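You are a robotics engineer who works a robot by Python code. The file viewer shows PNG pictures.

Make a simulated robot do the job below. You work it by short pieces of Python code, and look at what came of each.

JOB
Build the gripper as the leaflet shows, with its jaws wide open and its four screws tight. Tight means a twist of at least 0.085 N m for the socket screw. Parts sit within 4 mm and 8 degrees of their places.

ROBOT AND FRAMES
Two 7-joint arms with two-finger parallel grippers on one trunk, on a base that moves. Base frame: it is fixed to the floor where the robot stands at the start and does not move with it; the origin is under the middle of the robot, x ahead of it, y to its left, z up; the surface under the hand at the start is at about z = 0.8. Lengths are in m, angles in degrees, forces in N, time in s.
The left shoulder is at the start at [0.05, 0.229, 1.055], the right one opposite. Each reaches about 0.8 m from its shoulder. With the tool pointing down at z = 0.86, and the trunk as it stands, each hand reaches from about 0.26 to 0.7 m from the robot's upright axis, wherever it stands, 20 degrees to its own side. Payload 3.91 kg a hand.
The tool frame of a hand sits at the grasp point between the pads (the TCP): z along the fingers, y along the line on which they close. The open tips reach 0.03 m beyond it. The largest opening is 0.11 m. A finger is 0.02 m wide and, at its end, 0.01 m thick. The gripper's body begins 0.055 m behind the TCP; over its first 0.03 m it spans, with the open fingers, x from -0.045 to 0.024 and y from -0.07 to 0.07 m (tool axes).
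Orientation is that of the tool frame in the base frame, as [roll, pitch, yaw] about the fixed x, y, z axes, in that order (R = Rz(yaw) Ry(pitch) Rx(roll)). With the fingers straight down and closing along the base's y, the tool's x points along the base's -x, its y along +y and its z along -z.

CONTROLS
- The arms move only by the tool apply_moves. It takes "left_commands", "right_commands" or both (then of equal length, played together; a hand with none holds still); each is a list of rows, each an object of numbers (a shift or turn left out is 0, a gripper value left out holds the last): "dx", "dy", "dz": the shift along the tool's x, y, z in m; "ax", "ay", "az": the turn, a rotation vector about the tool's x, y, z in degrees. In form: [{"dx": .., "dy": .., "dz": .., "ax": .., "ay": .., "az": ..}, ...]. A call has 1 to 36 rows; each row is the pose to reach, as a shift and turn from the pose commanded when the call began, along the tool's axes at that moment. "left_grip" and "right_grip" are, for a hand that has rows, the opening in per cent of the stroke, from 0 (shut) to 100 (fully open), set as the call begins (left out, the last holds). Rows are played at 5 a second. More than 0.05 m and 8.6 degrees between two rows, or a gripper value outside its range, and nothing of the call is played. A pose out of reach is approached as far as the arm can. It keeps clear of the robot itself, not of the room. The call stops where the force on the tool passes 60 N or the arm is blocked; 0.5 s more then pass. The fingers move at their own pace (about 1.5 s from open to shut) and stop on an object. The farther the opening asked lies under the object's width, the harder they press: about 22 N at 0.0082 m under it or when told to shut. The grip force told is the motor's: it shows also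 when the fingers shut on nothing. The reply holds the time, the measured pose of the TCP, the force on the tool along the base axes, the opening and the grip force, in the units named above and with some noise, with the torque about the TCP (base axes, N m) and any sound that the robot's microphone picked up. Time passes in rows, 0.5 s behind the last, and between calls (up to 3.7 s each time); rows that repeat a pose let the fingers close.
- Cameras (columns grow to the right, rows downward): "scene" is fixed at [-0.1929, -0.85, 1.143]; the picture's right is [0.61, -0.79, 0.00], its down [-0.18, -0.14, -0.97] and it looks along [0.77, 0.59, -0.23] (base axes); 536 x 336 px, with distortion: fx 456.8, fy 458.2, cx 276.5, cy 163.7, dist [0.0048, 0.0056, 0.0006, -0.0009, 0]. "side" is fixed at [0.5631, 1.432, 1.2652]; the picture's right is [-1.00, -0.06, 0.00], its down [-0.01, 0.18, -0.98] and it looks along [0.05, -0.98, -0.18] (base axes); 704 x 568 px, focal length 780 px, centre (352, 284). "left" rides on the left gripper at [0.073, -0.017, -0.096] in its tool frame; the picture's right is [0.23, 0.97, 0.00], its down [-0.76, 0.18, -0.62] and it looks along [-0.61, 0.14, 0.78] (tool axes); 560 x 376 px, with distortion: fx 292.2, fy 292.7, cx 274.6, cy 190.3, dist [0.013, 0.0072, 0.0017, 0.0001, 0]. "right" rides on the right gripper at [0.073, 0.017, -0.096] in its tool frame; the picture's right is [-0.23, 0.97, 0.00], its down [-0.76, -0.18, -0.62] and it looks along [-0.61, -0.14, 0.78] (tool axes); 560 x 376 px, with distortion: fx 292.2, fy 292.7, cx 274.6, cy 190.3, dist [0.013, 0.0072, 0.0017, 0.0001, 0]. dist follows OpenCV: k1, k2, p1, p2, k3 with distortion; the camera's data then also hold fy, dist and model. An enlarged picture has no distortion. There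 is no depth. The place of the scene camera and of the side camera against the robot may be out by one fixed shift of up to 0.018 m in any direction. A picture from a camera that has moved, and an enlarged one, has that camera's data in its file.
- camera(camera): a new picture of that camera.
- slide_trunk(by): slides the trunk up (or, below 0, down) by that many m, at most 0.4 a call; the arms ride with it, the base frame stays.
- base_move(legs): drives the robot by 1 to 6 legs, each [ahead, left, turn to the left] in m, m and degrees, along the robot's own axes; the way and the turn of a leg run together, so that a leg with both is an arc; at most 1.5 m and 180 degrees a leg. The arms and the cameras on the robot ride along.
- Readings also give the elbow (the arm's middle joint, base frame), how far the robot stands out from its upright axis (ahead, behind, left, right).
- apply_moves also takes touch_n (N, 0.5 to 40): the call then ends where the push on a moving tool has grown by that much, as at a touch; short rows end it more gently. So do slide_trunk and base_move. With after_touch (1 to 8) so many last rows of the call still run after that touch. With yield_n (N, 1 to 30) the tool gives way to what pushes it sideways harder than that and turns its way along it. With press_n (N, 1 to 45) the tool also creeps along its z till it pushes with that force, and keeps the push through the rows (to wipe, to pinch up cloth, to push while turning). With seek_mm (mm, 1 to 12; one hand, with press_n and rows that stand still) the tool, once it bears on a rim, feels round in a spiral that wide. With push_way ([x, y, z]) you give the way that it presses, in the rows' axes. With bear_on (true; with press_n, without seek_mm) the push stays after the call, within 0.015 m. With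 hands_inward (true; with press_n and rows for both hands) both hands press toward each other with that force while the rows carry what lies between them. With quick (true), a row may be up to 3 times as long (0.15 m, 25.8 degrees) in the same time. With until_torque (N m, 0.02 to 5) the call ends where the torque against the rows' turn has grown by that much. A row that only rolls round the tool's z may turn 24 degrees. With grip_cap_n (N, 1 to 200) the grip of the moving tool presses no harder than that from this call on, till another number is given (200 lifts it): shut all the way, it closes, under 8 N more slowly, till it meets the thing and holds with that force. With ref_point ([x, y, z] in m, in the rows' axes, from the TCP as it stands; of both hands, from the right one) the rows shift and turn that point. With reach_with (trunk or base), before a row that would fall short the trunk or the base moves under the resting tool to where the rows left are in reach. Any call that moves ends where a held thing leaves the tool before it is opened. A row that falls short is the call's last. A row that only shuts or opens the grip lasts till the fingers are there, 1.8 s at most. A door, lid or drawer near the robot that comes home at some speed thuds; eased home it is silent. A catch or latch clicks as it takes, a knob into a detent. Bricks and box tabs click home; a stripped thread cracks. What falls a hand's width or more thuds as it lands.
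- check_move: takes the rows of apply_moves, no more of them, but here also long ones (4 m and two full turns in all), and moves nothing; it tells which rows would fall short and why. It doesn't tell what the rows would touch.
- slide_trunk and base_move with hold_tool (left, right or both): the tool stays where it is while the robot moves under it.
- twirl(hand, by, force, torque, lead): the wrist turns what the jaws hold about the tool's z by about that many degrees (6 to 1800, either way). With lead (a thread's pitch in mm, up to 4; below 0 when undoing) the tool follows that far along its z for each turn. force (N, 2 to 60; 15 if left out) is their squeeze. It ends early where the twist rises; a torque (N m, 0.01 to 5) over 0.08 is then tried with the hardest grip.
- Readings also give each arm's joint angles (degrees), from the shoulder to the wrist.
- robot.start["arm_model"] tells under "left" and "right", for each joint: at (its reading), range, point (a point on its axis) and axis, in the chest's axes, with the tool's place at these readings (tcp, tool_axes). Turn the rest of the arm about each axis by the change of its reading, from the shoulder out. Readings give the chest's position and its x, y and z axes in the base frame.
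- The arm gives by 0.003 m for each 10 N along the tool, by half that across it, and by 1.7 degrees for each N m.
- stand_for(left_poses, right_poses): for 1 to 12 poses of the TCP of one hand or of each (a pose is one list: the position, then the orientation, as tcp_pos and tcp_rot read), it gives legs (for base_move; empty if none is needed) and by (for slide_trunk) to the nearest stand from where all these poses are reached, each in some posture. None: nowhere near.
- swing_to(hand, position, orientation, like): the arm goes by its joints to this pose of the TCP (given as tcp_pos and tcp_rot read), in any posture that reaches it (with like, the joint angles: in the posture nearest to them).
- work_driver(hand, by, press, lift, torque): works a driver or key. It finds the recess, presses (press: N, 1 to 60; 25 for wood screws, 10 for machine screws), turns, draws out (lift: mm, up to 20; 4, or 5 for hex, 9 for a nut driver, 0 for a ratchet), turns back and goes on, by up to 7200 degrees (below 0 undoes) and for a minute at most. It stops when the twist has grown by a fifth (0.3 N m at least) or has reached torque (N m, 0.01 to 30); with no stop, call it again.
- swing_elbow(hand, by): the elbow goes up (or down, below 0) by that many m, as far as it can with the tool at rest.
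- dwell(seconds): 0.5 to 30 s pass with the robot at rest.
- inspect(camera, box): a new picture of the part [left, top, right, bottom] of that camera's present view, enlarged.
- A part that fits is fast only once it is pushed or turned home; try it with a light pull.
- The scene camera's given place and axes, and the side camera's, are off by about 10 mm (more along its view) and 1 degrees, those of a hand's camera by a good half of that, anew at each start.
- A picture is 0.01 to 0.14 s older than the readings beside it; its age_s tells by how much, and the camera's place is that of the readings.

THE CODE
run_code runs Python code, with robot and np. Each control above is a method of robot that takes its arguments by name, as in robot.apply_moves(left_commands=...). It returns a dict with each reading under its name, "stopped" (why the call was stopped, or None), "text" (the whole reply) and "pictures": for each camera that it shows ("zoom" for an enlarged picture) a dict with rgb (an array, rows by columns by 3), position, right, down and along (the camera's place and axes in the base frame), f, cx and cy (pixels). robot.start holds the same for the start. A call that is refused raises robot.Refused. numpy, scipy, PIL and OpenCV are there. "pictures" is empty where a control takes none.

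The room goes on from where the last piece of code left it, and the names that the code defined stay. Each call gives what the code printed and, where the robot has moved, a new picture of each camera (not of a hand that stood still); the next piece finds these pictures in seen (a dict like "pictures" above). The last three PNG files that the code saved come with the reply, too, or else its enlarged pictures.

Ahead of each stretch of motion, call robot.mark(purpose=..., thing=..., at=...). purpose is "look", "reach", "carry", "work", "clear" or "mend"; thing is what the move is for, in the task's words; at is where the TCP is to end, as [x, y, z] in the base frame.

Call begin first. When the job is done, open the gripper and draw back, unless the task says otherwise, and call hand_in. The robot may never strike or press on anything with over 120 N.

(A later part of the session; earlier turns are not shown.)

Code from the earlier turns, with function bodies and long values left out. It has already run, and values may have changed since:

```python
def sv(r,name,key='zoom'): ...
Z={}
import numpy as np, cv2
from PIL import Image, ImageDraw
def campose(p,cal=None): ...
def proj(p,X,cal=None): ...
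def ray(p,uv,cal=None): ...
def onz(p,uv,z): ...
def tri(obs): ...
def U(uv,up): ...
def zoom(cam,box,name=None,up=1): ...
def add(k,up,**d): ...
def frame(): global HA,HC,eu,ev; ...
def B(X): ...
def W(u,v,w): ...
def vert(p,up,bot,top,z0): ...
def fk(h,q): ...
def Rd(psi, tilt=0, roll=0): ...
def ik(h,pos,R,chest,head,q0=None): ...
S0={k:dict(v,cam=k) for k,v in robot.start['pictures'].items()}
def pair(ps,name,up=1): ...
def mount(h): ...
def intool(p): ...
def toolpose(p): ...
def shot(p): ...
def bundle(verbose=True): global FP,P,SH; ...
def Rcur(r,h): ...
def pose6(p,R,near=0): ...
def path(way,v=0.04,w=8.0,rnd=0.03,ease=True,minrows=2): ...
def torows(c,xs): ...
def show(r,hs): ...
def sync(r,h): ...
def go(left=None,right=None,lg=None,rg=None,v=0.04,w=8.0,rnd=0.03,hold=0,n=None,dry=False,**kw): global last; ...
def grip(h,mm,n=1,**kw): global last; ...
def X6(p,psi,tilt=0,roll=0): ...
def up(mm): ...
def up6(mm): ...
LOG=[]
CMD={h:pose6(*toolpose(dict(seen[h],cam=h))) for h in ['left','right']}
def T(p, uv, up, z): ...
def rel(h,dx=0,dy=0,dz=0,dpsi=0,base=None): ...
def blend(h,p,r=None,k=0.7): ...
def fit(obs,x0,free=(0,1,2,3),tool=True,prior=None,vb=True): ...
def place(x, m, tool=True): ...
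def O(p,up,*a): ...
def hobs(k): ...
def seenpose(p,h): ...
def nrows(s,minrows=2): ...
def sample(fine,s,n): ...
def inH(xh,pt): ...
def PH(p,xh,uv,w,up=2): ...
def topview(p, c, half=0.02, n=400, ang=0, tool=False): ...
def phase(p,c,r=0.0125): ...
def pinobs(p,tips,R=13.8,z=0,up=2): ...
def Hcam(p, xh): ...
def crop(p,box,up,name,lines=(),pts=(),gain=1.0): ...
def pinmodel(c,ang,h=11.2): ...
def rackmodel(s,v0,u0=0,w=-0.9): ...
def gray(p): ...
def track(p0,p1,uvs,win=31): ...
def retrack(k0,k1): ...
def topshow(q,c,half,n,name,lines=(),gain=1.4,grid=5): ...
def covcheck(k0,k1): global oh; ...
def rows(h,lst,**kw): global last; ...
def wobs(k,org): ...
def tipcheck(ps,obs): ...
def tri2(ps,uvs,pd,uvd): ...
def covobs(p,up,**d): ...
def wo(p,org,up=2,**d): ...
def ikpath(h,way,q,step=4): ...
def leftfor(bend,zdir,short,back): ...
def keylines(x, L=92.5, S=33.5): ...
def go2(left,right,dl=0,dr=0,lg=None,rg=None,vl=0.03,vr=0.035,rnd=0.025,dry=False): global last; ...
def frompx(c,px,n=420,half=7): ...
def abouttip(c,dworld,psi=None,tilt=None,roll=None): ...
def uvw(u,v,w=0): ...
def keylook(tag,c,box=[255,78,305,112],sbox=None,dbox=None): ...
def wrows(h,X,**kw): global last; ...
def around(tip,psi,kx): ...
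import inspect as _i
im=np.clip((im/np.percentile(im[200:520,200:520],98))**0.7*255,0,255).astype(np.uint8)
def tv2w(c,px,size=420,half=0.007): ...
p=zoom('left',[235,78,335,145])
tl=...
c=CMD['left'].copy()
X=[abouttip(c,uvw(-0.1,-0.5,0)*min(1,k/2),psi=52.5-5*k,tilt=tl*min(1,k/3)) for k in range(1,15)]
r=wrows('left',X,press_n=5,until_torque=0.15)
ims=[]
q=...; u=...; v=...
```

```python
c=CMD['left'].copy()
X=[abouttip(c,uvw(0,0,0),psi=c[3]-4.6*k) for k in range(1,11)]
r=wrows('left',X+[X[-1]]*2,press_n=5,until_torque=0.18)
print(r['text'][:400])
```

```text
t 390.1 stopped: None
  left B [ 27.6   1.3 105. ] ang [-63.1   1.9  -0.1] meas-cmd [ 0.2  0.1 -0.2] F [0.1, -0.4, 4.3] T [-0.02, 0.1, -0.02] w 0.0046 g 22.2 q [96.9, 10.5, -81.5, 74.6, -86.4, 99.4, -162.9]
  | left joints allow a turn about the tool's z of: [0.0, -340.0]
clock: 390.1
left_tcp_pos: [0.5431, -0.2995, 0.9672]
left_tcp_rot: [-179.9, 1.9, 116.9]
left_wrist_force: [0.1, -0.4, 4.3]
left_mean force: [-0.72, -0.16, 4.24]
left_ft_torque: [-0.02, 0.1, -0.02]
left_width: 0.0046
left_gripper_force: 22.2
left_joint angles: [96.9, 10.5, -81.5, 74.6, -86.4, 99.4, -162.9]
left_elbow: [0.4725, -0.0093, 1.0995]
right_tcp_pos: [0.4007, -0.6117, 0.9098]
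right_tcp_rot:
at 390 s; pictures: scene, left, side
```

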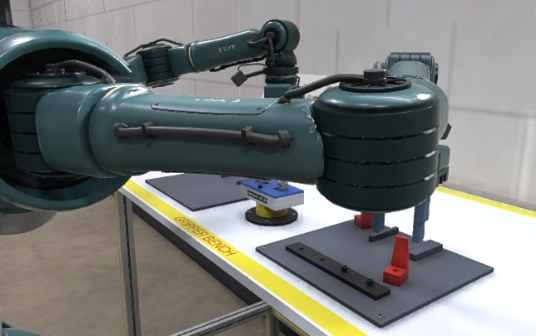

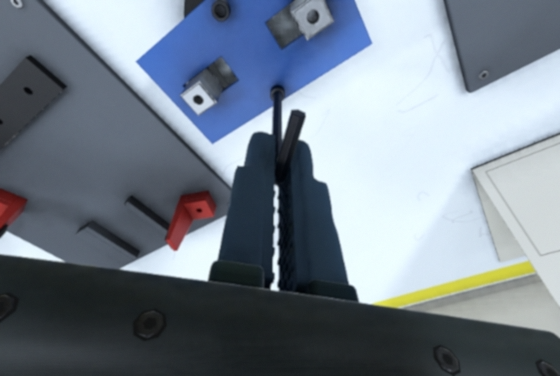

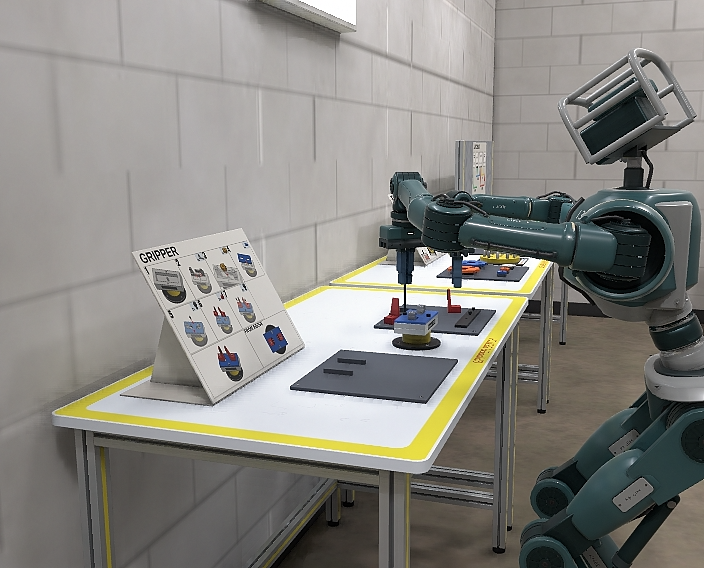

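```python
keylook('k2e',W(27.4,0,10.8),box=[250,78,305,115])
def sidecrop(q,c,k=40,size=(480,480)):
    u,v=proj(q,c); s=q['f']/np.linalg.norm(c-q['position'])/1000; kk=k/s
    M=np.array([[kk,0,size[0]/2-kk*u],[0,kk,size[1]/2-kk*v]]); a=cv2.warpAffine(q['rgb'],M,size,flags=cv2.INTER_CUBIC); return np.clip((a/255.)**0.5*255,0,255).astype(np.uint8)
cf=W(27.4,0,8.8); cn=W(-27.6,0,8.8)
u,v=proj(S0['side'],cn); qn=zoom('side',[u-15,v-10,u+15,v+10])
ims=[sidecrop(Z[t+'side'],cf) for t in ('k2c','k2e')]+[sidecrop(qn,cn)]
Image.fromarray(np.concatenate(ims,1)).save('b.png')
for t in LOG[-14:]:
    L=t.split('\n'); print([l for l in L if l.startswith(('clock','left_tcp_rot','left_ft','stop','left_tcp_pos'))])
```

```text
['clock: 297.7', 'left_tcp_pos: [0.4653, -0.2472, 1.0268]', 'left_tcp_rot: [-135.1, 0.1, 174.1]', 'left_ft_torque: [0.03, -0.01, 0.01]']
['clock: 302.4', 'left_tcp_pos: [0.4913, -0.2852, 0.9753]', 'left_tcp_rot: [-179.9, -0.1, -115.7]', 'left_ft_torque: [0.02, 0.0, -0.01]']
['clock: 303.2', 'left_tcp_pos: [0.4914, -0.2858, 0.9762]', 'left_tcp_rot: [-179.9, -0.1, -115.8]', 'left_ft_torque: [0.0, -0.02, -0.02]']
['clock: 365.8', 'left_tcp_pos: [0.4942, -0.286, 0.9695]', 'left_tcp_rot: [179.7, -0.5, -76.0]', 'left_ft_torque: [0.02, -0.04, 0.0]', 'stopped: the bit has found no recess']
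['clock: 367.7', 'left_tcp_pos: [0.493, -0.2884, 0.9697]', 'left_tcp_rot: [179.9, 0.1, -54.2]', 'left_ft_torque: [0.02, -0.02, 0.01]']
['clock: 369.6', 'left_tcp_pos: [0.4911, -0.2876, 0.9665]', 'left_tcp_rot: [179.9, 0.0, -54.2]', 'left_ft_torque: [0.09, 0.02, 0.02]']
['clock: 374.6', 'left_tcp_pos: [0.4896, -0.2853, 0.9658]', 'left_tcp_rot: [179.9, -0.1, -98.8]', 'left_ft_torque: [0.0, 0.0, 0.01]', 'stopped in row 12 (left hand): the torque grew by the amount asked; the commanded pose is now the measured one']
['clock: 376.0', 'left_tcp_pos: [0.4897, -0.2852, 0.9658]', 'left_tcp_rot: [179.8, -0.2, -106.8]', 'left_ft_torque: [-0.01, 0.07, 0.08]']
['clock: 379.6', 'left_tcp_pos: [0.4897, -0.285, 0.9658]', 'left_tcp_rot: [-180.0, -0.3, -136.6]', 'left_ft_torque: [-0.01, 0.13, 0.22]']
['clock: 381.7', 'left_tcp_pos: [0.5429, -0.3017, 0.9718]', 'left_tcp_rot: [-179.9, 0.0, -127.6]', 'left_ft_torque: [0.06, -0.02, 0.03]']
['clock: 382.5', 'left_tcp_pos: [0.5441, -0.3006, 0.9732]', 'left_tcp_rot: [-179.9, -0.1, -127.6]', 'left_ft_torque: [-0.1, 0.07, 0.01]']
['clock: 384.2', 'left_tcp_pos: [0.5449, -0.2973, 0.9696]', 'left_tcp_rot: [180.0, -0.1, -127.6]', 'left_ft_torque: [-0.09, 0.1, -0.06]']
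['clock: 387.5', 'left_tcp_pos: [0.5433, -0.2998, 0.9674]', 'left_tcp_rot: [-179.8, 1.4, 162.6]', 'left_ft_torque: [-0.03, 0.03, 0.0]']
['clock: 390.1', 'left_tcp_pos: [0.5431, -0.2995, 0.9672]', 'left_tcp_rot: [-179.9, 1.9, 116.9]', 'left_ft_torque: [-0.02, 0.1, -0.02]']
at 390 s; pictures: a.png, b.png
```

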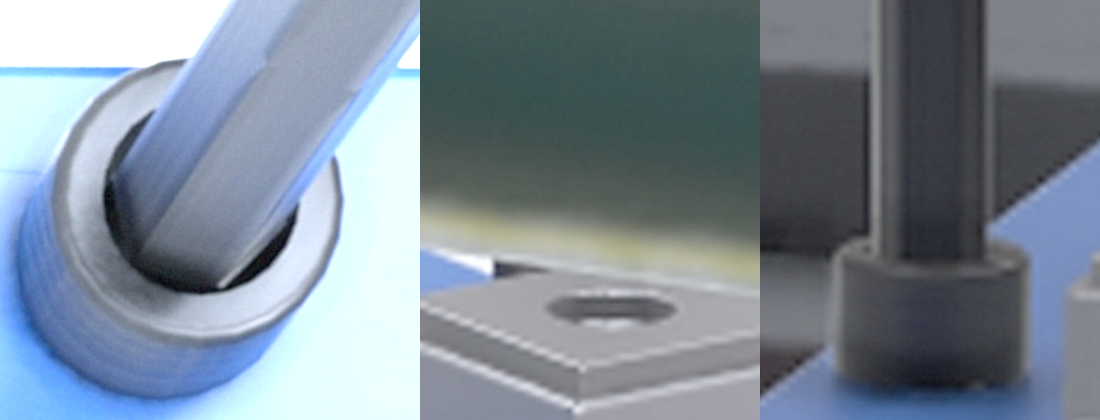

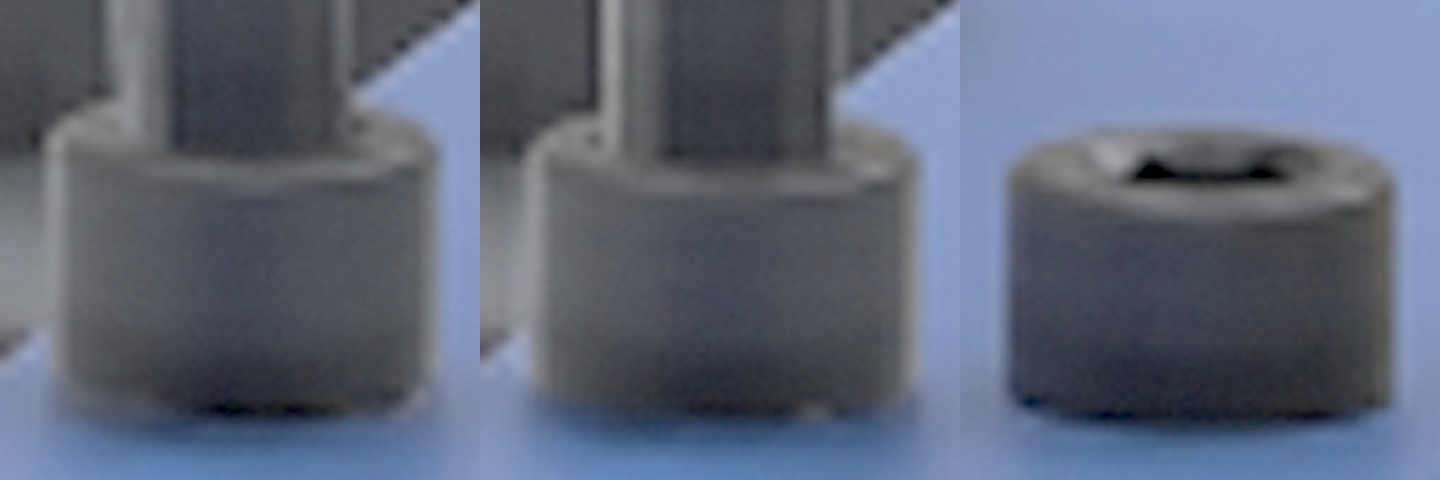

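```python
robot.mark(purpose='work',thing='wind the key back for a new stroke on the far cover screw',at=(CMD['left'][:3]+up(4)).tolist())
c=CMD['left'].copy(); SOCK2=c.copy()
p0=c[3]; X=[abouttip(c,up(2.5),psi=p0+1),abouttip(c,up(5.5),psi=p0+2),abouttip(c,up(7),psi=p0+2),abouttip(c,up(7),psi=p0+8)]
for a in np.linspace(p0+22,p0+232,13): X.append(abouttip(c,up(7),psi=a))
X+=[abouttip(c,up(5.5),psi=p0+242),abouttip(c,up(4.2),psi=p0+242),abouttip(c,up(4.2),psi=p0+242)]
r=wrows('left',X,quick=True)
keylook('k2f',W(27.4,0,10.8),box=[250,78,305,115])
```

```text
t 394.2 stopped: None
  left B [ 24.5   0.8 108.9] ang [178.9   1.5   0. ] meas-cmd [-2.2 -0.  -0.3] F [-0.5, -0.4, 4.2] T [0.01, 0.0, 0.01] w 0.0046 g 22.1 q [101.2, 9.4, -87.6, 71.7, -79.2, 97.8, 77.5]
  | left joints allow a turn about the tool's z of: [250.0, -120.0]
at 394 s; pictures: scene, left, side, a.png
```

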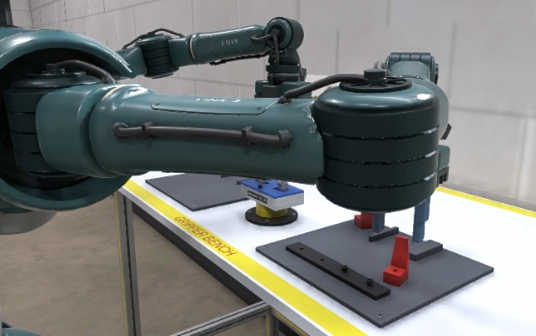

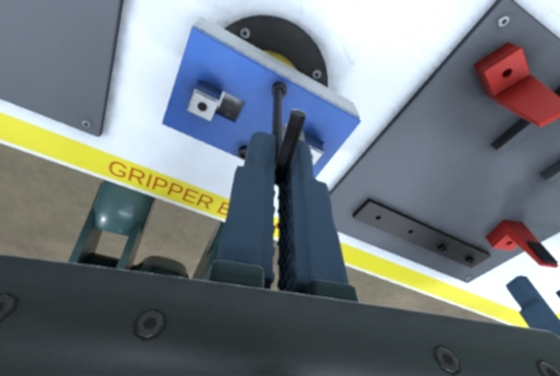

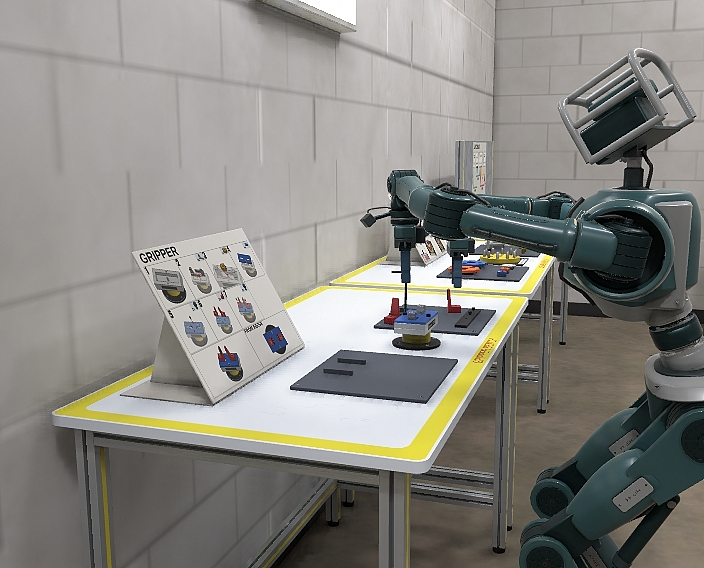

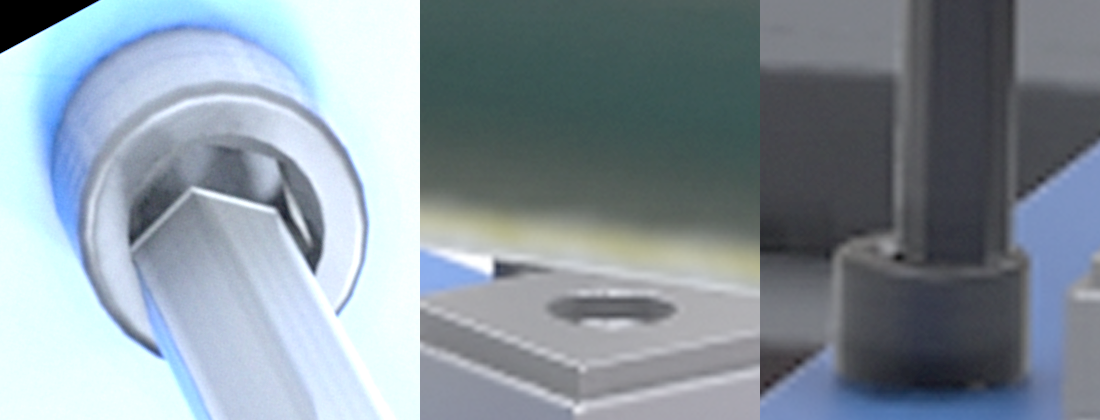

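```python
robot.mark(purpose='work',thing='hex key into the far cover screw',at=(CMD['left'][:3]+uvw(1.6,-0.35,-4)).tolist())
c=CMD['left'].copy()
X=[abouttip(c,uvw(1.7*k,-0.38*k,0)) for k in (0.2,0.4,0.6,0.75,0.9,1.0,1.0)]
r=wrows('left',X,press_n=2.5)
keylook('k2g',W(27.4,0,10.8),box=[250,78,305,115])
```

```text
t 395.9 stopped: None
  left B [ 27.7   0.7 105.9] ang [178.4   1.6   0. ] meas-cmd [-0.6 -0.2 -3.3] F [1.0, -0.1, 0.3] T [-0.02, -0.01, 0.03] w 0.0046 g 21.5 q [100.9, 9.3, -87.8, 71.4, -79.5, 97.5, 76.9]
  | left joints allow a turn about the tool's z of: [250.0, -120.0]
at 396 s; pictures: scene, left, side, a.png
```

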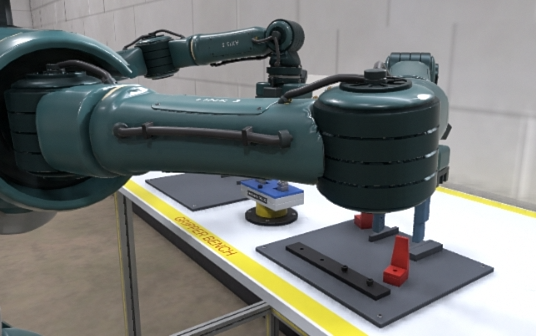

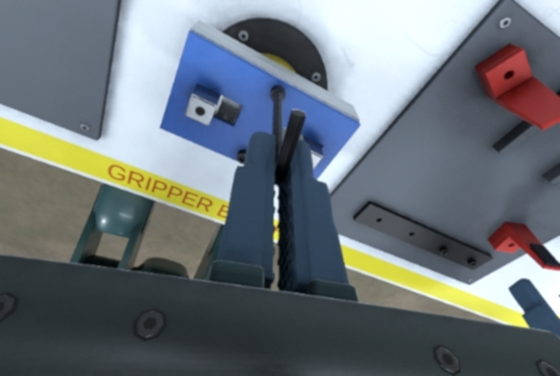

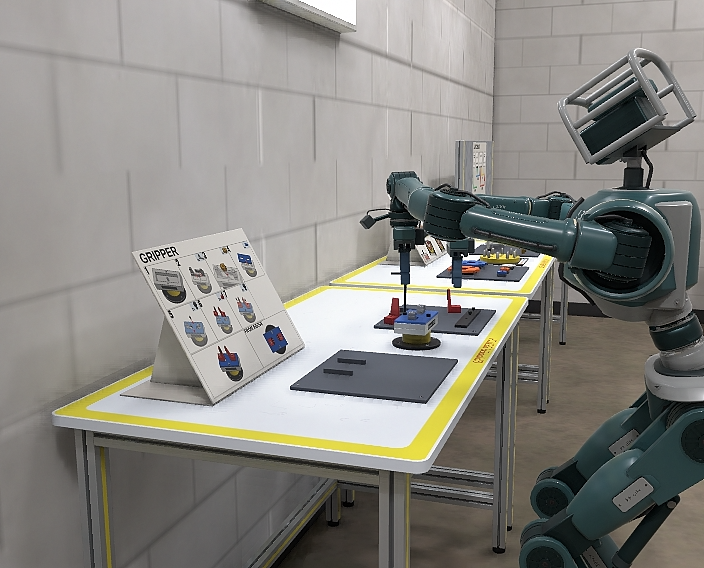

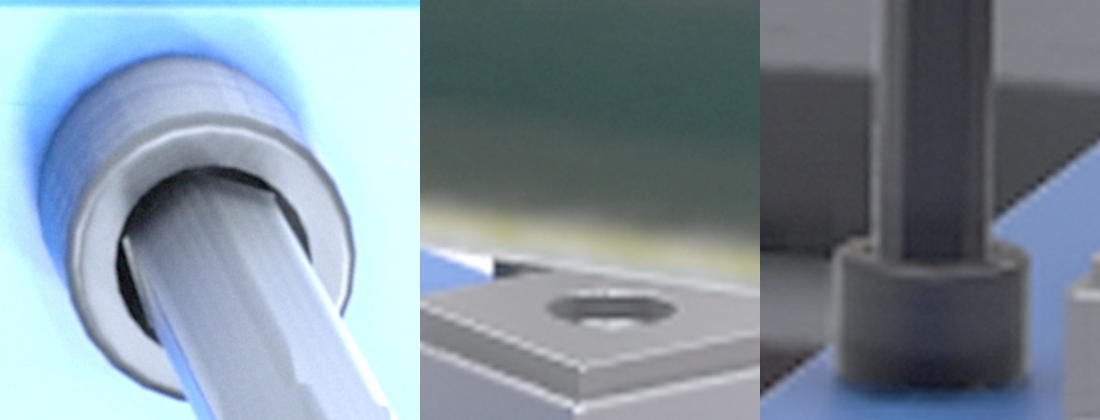

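```python
robot.mark(purpose='work',thing='tighten the far cover screw',at=CMD['left'][:3].tolist())
c=CMD['left'].copy()
X=[abouttip(c,uvw(-0.3,0,0)*min(1,k/4),psi=c[3]-6.5*k) for k in range(1,36)]
r=wrows('left',X,press_n=5,until_torque=0.2)
print(r['text'][:300]); print(CMD['left'])
```

```text
t 403.3 stopped: None
  left B [ 27.8   0.6 106. ] ang [-48.6   1.7  -0.2] meas-cmd [-1.2  0.1  0.1] F [-0.9, 0.0, 4.1] T [0.03, 0.09, 0.05] w 0.0046 g 22.0 q [96.8, 10.3, -81.5, 74.5, -86.8, 99.6, -148.2]
  | left joints allow a turn about the tool's z of: [20.0, -320.0]
clock: 403.3
left_tcp_pos: [0.5431, -0.3002, 0.9682]
left_tcp_rot: [-179.8, 1.7, 131.4]
left_wrist_force: [-0.9, 0.0, 4.1]
left_ft_torque: [0.03, 0.09, 0.05]
left_width: 0.0046
left_gripper_force: 22.0
left_joint angles: [96.8, 10.3, -81.5, 74.5, -86.8, 99.6, -148.2]
left_elbow: [0.4709, -0.0115, 1.
[  0.54427534  -0.30029125   0.9682     -49.           1.5
   0.        ]
at 403 s; pictures: scene, left, side
```

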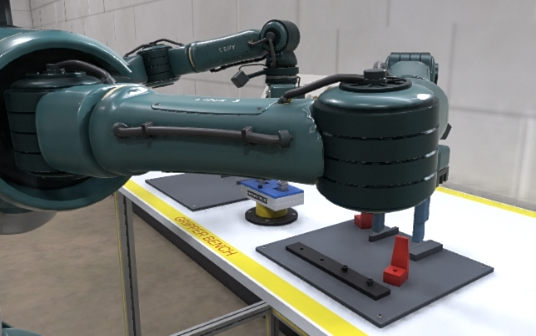

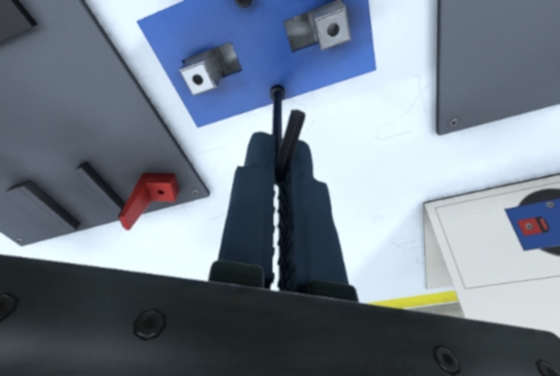

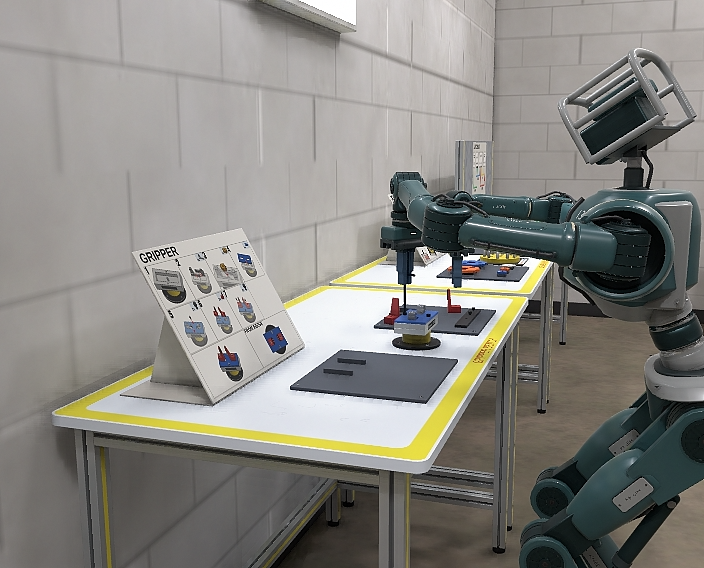

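```python
keylook('k2h',W(27.4,0,10.8),box=[250,78,305,115])
ims=[sidecrop(Z[t+'side'],cf) for t in ('k2g','k2h')]+[sidecrop(qn,cn)]
Image.fromarray(np.concatenate(ims,1)).save('b.png')
tq=[robot.camera(camera='left') for _ in range(1)]
print(tq[0].keys()); print(tq[0]['text'][:500])
```

```text
dict_keys(['stopped', 'text', 'taken', 'pictures'])
taken
at 403 s; pictures: a.png, b.png
```

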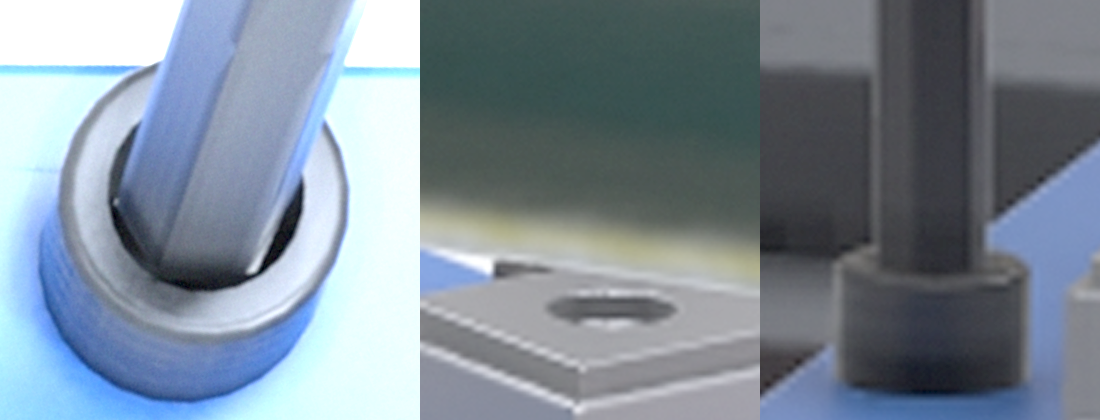

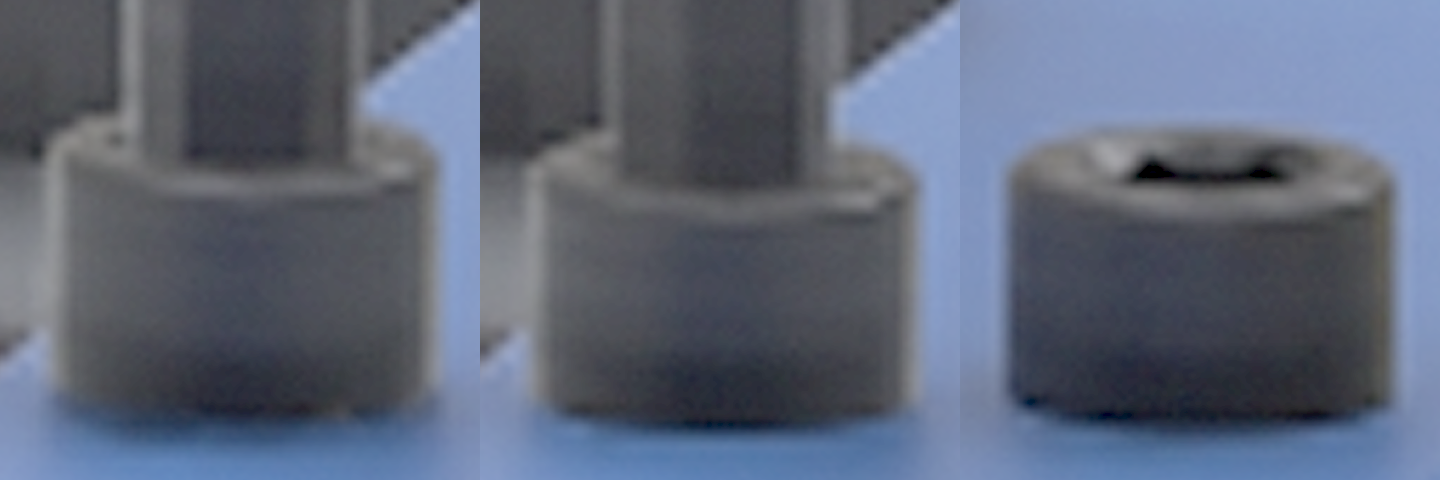

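```python
c=CMD['left'].copy()
X=[abouttip(c,uvw(0,0,0),psi=c[3]-3.8*k) for k in range(1,6)]
r=wrows('left',X+[X[-1]]*2,press_n=5,until_torque=0.3)
print(r['text'][:400]); print(CMD['left'])
```

```text
t 404.9 stopped: None
  left B [2.79e+01 1.00e-01 1.06e+02] ang [-67.5   1.6   0. ] meas-cmd [-1.1 -0.3  0. ] F [0.0, 1.3, 3.0] T [0.03, -0.03, 0.07] w 0.0046 g 21.9 q [96.5, 10.1, -81.0, 74.2, -86.8, 99.9, -167.3]
  | left joints allow a turn about the tool's z of: [0.0, -340.0]
clock: 404.9
left_tcp_pos: [0.543, -0.3007, 0.9682]
left_tcp_rot: [180.0, 1.6, 112.5]
left_wrist_force: [0.0, 1.3, 3.0]
left_mean force: [-0.74, 1.32, 4.59]
left_ft_torque: [0.03, -0.03, 0.07]
left_width: 0.0046
left_gripper_force: 21.9
left_joint angles: [96.5, 10.1, -81.0, 74.2, -86.8, 99.9, -167.3]
left_elbow: [0.4666, -0.0109, 1.0955]
right_tcp_pos: [0.4007, -0.6118, 0.9097]
right_tcp_rot: [17
[  0.54411632  -0.3003887    0.9682     -68.           1.5
   0.        ]
at 405 s; pictures: scene, left, side
```

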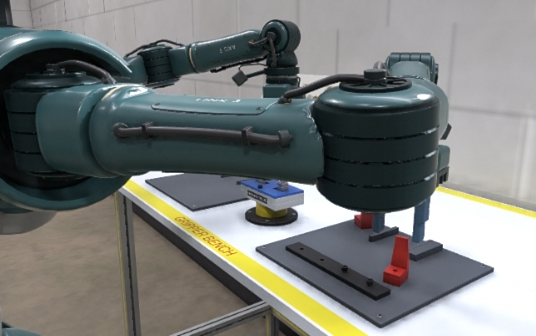

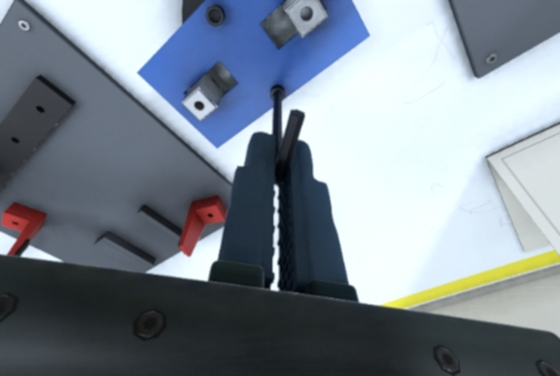

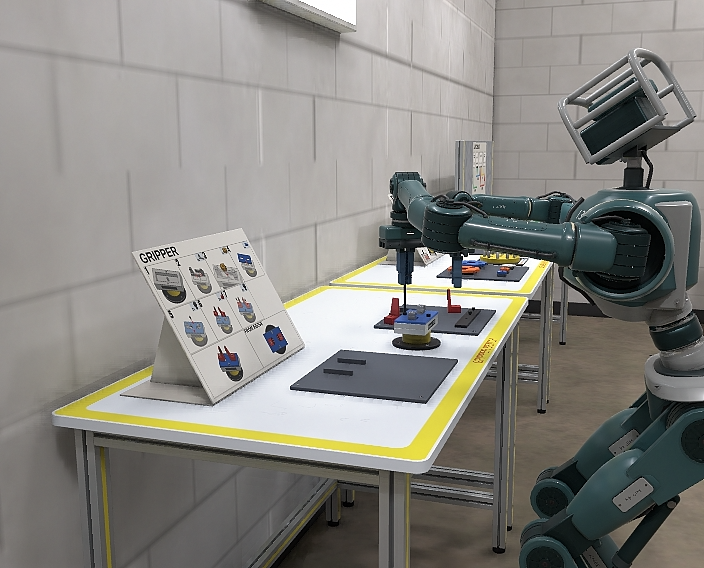

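```python
robot.mark(purpose='work',thing='wind the key back for a new stroke on the far cover screw',at=(CMD['left'][:3]+up(4)).tolist())
c=CMD['left'].copy()
p0=c[3]; X=[abouttip(c,up(1.5),psi=p0+2.5),abouttip(c,up(4.5),psi=p0+3),abouttip(c,up(6.5),psi=p0+3),abouttip(c,up(6.5),psi=p0+10)]
for a in np.linspace(p0+25,p0+113,6): X.append(abouttip(c,uvw(0.3,0,6.5),psi=a))
X+=[abouttip(c,uvw(0.3,0,5.2),psi=p0+123),abouttip(c,uvw(0.3,0,4.0),psi=p0+123)]
r=wrows('left',X,quick=True)
keylook('k2i',W(27.4,0,10.5),box=[250,78,305,115])
```

```text
t 407.6 stopped: None
  left B [ 28.1   1.4 109.4] ang [55.3  1.9  0.1] meas-cmd [-0.9 -0.  -0.6] F [0.5, 0.9, 4.1] T [0.1, -0.04, -0.02] w 0.0046 g 22.4 q [98.9, 8.3, -84.0, 71.6, -85.0, 101.0, -45.2]
  | left joints allow a turn about the tool's z of: [120.0, -220.0]
at 408 s; pictures: scene, left, side, a.png
```

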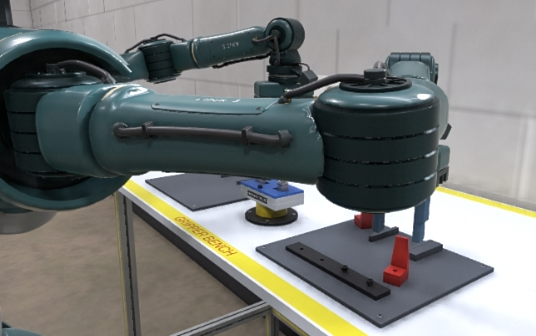

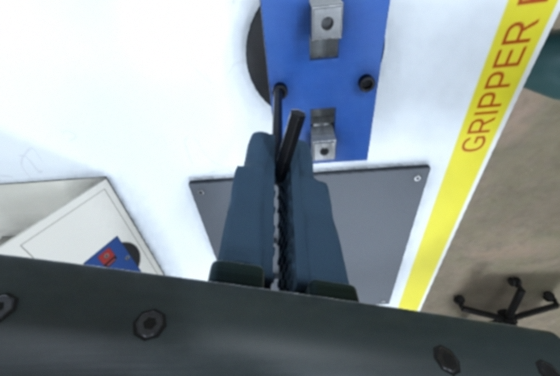

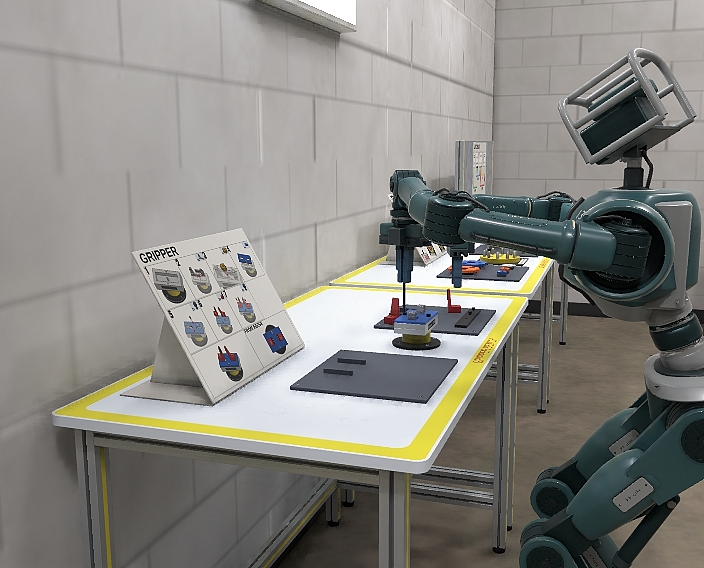

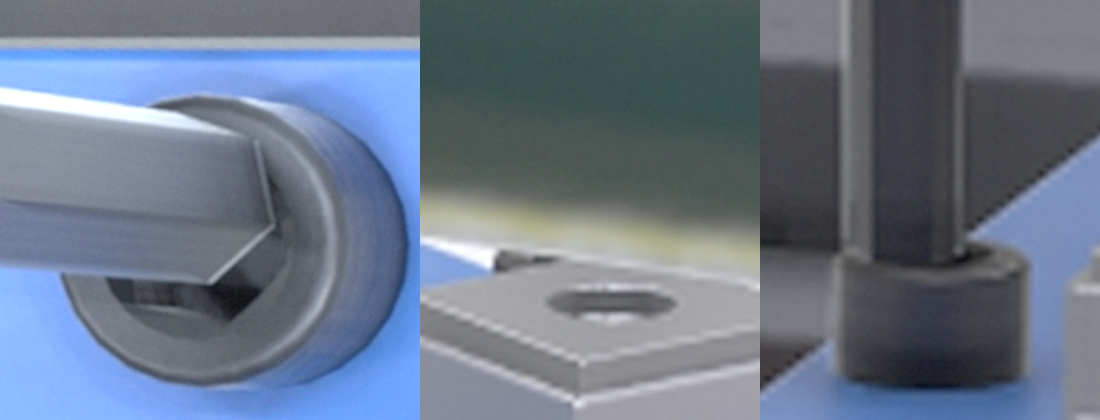

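```python
robot.mark(purpose='work',thing='hex key into the far cover screw',at=(CMD['left'][:3]+uvw(-1.7,-0.4,-4)).tolist())
c=CMD['left'].copy()
X=[abouttip(c,uvw(-1.8*k,-0.42*k,0)) for k in (0.2,0.4,0.6,0.75,0.9,1.0,1.0)]
r=wrows('left',X,press_n=2.5)
keylook('k2j',W(27.4,0,10.5),box=[250,78,305,115])
```

```text
t 409.1 stopped: None
  left B [ 27.2   0.8 108.8] ang [55.   1.8  0.2] meas-cmd [-0.1 -0.4 -1.2] F [-0.2, 0.7, 1.5] T [0.1, -0.01, -0.01] w 0.0046 g 22.4 q [98.8, 8.4, -83.9, 71.9, -85.0, 101.0, -45.2]
  | left joints allow a turn about the tool's z of: [120.0, -220.0]
at 409 s; pictures: scene, side, a.png
```

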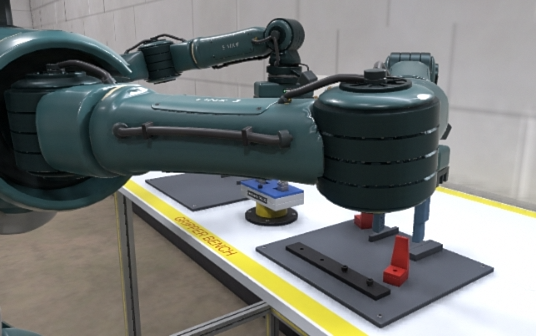

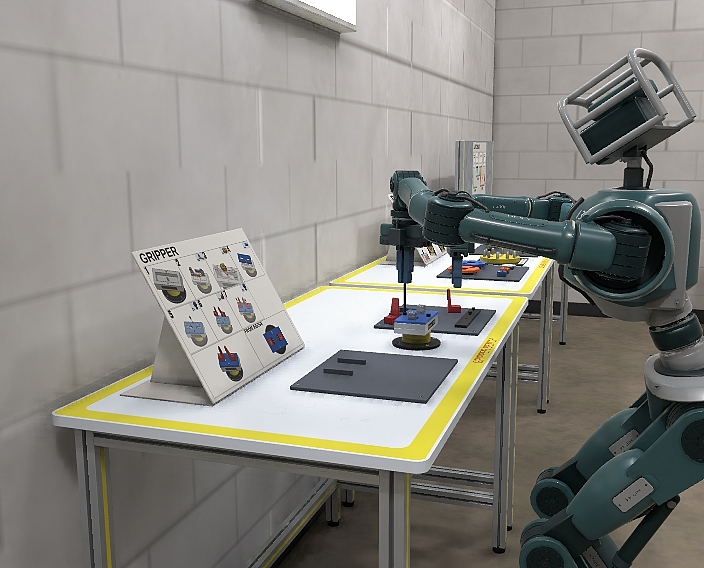

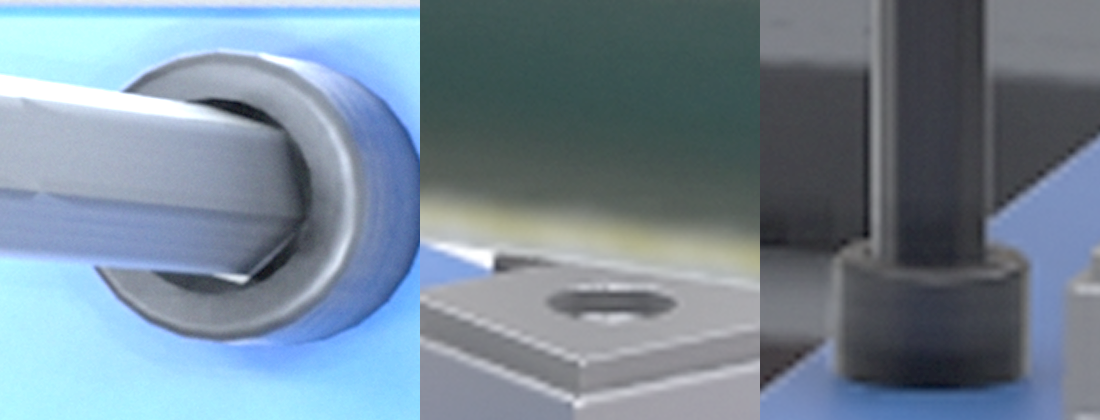

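```python
c=CMD['left'].copy()
X=[abouttip(c,uvw(0,0,0),psi=c[3]+d) for d in (1.5,3,4,4,4)]
r=wrows('left',X,press_n=4)
keylook('k2k',W(27.4,0,10.5),box=[250,78,305,115])
```

```text
t 410.6 stopped: None
  left B [ 26.3  -1.1 106.8] ang [59.2  1.6 -0.1] meas-cmd [-1.4 -2.  -2. ] F [0.9, 0.6, 4.0] T [0.06, -0.07, 0.04] w 0.0046 g 21.7 q [98.6, 8.7, -84.1, 72.5, -85.1, 100.5, -40.8]
  | left joints allow a turn about the tool's z of: [130.0, -210.0]
at 411 s; pictures: scene, left, side, a.png
```

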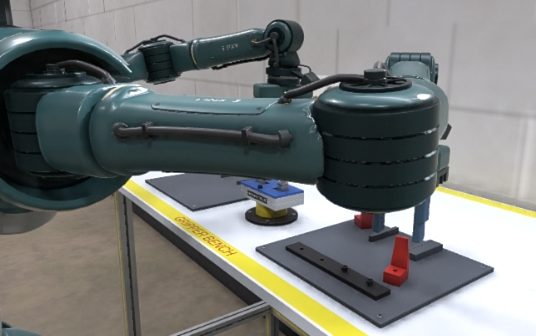

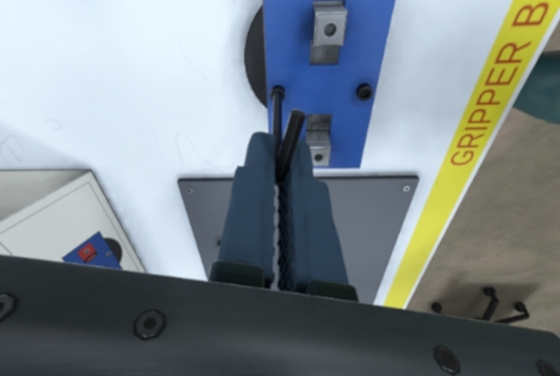

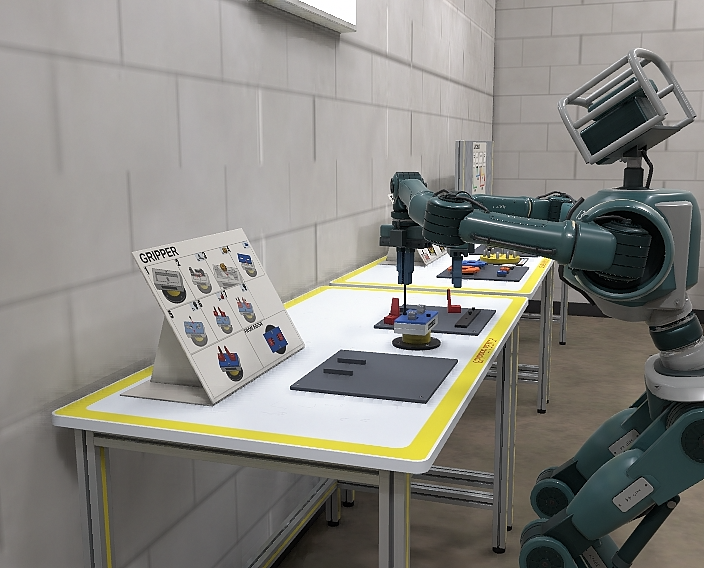

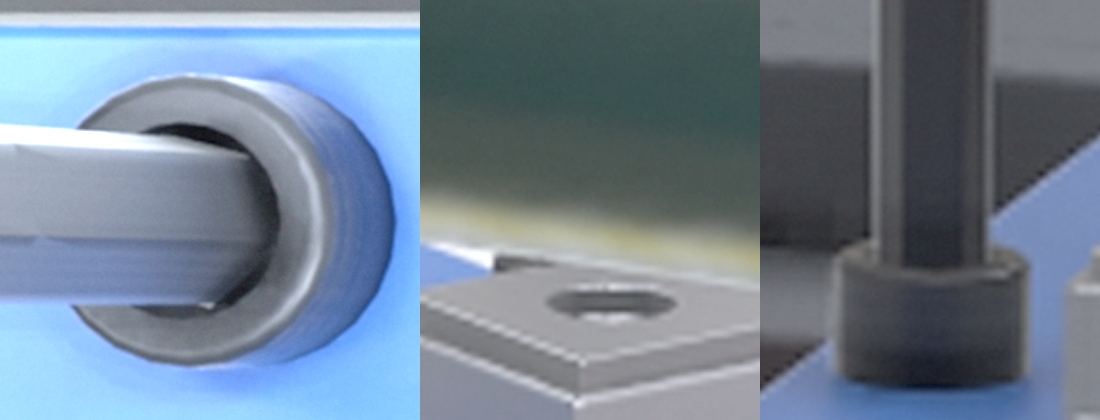

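```python
robot.mark(purpose='work',thing='tighten the far cover screw',at=CMD['left'][:3].tolist())
c=CMD['left'].copy()
X=[abouttip(c,uvw(0.3,0.3,0)*min(1,k/4),psi=c[3]-4*k) for k in range(1,21)]
r=wrows('left',X,press_n=5,until_torque=0.22)
print(r['text'][:300]); print(CMD['left'])
```

```text
t 417.9 stopped: stopped in row 20 (left hand): the torque grew by the amount asked; the commanded pose is now the measured one
  left B [ 26.3  -1.2 106.7] ang [-15.4   1.4   0.2] meas-cmd [-2.1 -1.6 -0.1] F [-0.5, -0.2, 0.9] T [0.01, -0.04, 0.04] w 0.0046 g 22.1 q [97.5, 9.6, -82.3, 74.2, -86.7, 100.1, -114.7]
  | left joints allow a turn about the tool's z of: [50.0, -290.0] / stopped in row 20 (left hand): the torque grew by the amount asked; the commanded pose is now the measured one
clock: 417.9
left_tcp_pos: [0.5411, -0.3015, 0.9689]
left_tcp_rot: [179.8, 1.4, 164.6]
left_wrist_force: [-0.5, -0.2, 0.9]
left_ft_torque: [0.01, -0.04, 0.04]
left_width: 0.0046
left_gripper_force: 22.1
left_joint angles: [97.5, 9.6, -82.3, 74.2, -86.7, 100.1, -114.7]
left_elbow: [0.4718, -0.013, 1.
[  0.5411  -0.3015   0.9689 -15.4      1.4      0.2   ]
at 418 s; pictures: scene, left, side
```

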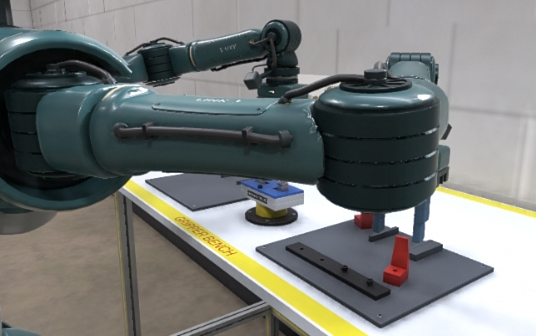

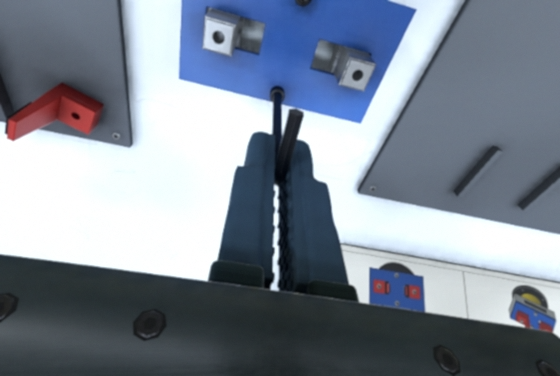

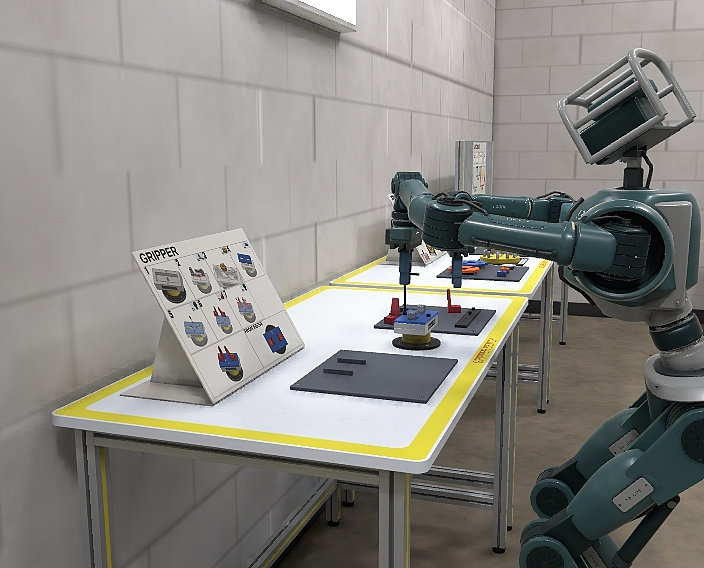

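```python
c=CMD['left'].copy()
X=[abouttip(c,uvw(0.4,0.4,0)*min(1,k/2),psi=c[3]-2.5*k) for k in range(1,5)]
r=wrows('left',X+[X[-1]],press_n=5,until_torque=0.32)
print(r['text'][:300]); print(CMD['left'])
```

```text
t 419.8 stopped: None
  left B [ 26.5  -1.3 106.6] ang [-24.8   1.2   0.5] meas-cmd [-0.2 -0.4 -0.1] F [-1.0, 0.9, 4.9] T [0.13, 0.08, 0.25] w 0.0047 g 22.2 q [97.3, 9.5, -82.2, 73.8, -86.7, 100.3, -124.5]
  | left joints allow a turn about the tool's z of: [40.0, -300.0]
clock: 419.8
left_tcp_pos: [0.5413, -0.3017, 0.9688]
left_tcp_rot: [179.5, 1.2, 155.2]
left_wrist_force: [-1.0, 0.9, 4.9]
left_ft_torque: [0.13, 0.08, 0.25]
left_width: 0.0047
left_gripper_force: 22.2
left_joint angles: [97.3, 9.5, -82.2, 73.8, -86.7, 100.3, -124.5]
left_elbow: [0.4708, -0.0142, 1.1
[  0.54149505  -0.30132532   0.9688     -25.4          1.4
   0.2       ]
at 420 s; pictures: scene, left, side
```

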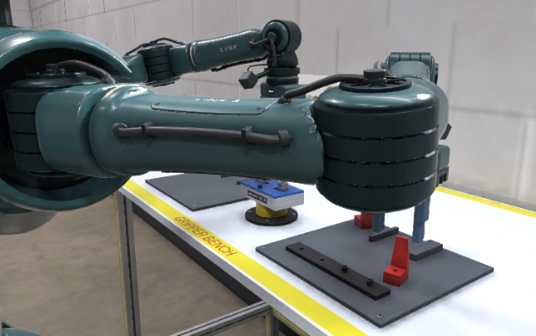

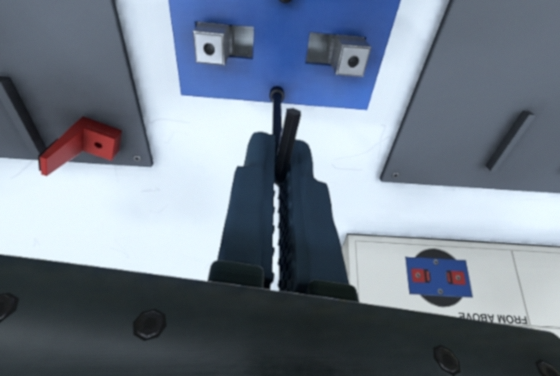

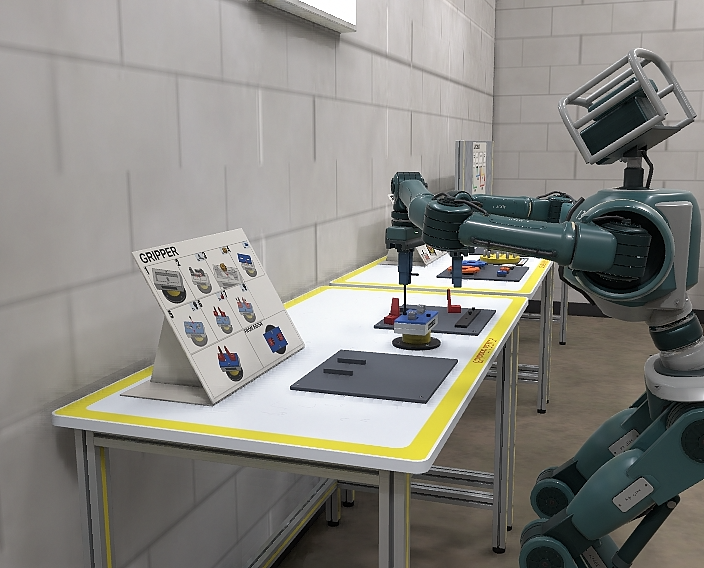

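```python
p=robot.camera(camera='right')['pictures']['right']; Z['j2h']=p
Image.fromarray(p['rgb']).resize((1120,752),Image.LANCZOS).save('a.png')
print(proj(p,P['j2']))
u,v=proj(p,P['j2'])
q=zoom('right',[u-60,v-30,u+60,v+50]); Z['j2hz']=q
im=topview(q,P['j2'],0.025,750,0.6); Image.fromarray(im).save('b.png')
print(intool(q,P['j2']) if 'intool' in globals() else None)
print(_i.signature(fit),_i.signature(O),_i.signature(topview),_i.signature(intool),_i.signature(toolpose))
```

```text
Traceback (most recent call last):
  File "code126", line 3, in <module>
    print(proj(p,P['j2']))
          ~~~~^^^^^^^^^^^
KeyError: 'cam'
at 420 s; pictures: a.png
```

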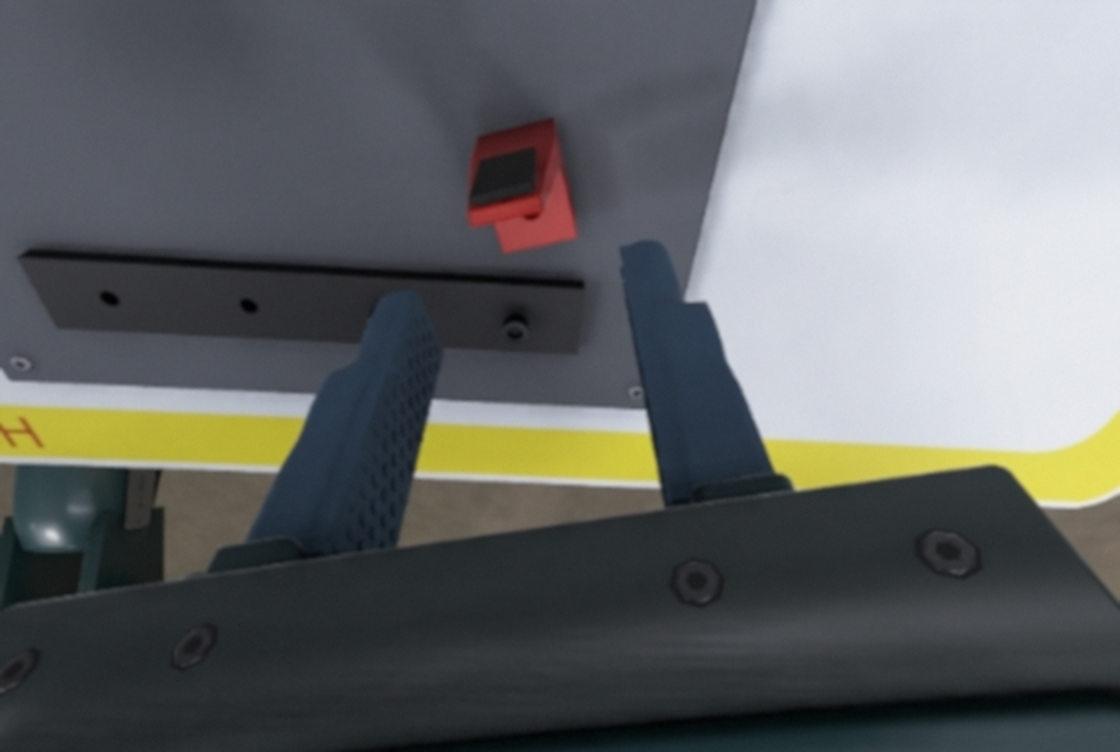

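```python
q=zoom('right',[200,50,320,131]); Z['j2hz']=q
Image.fromarray(np.clip((q['rgb']/255.)**0.7*255,0,255).astype(np.uint8)).resize((1120,756),Image.LANCZOS).save('a.png'); print(q['rgb'].shape)
print(proj(q,P['j2'])*2)
im=topview(q,P['j2'],0.025,750,0.6); Image.fromarray(np.clip((im/255.)**0.7*255,0,255).astype(np.uint8)).save('b.png')
```

```text
(375, 560, 3)
[598.27758105 504.19658683]
at 420 s; pictures: a.png, b.png
```

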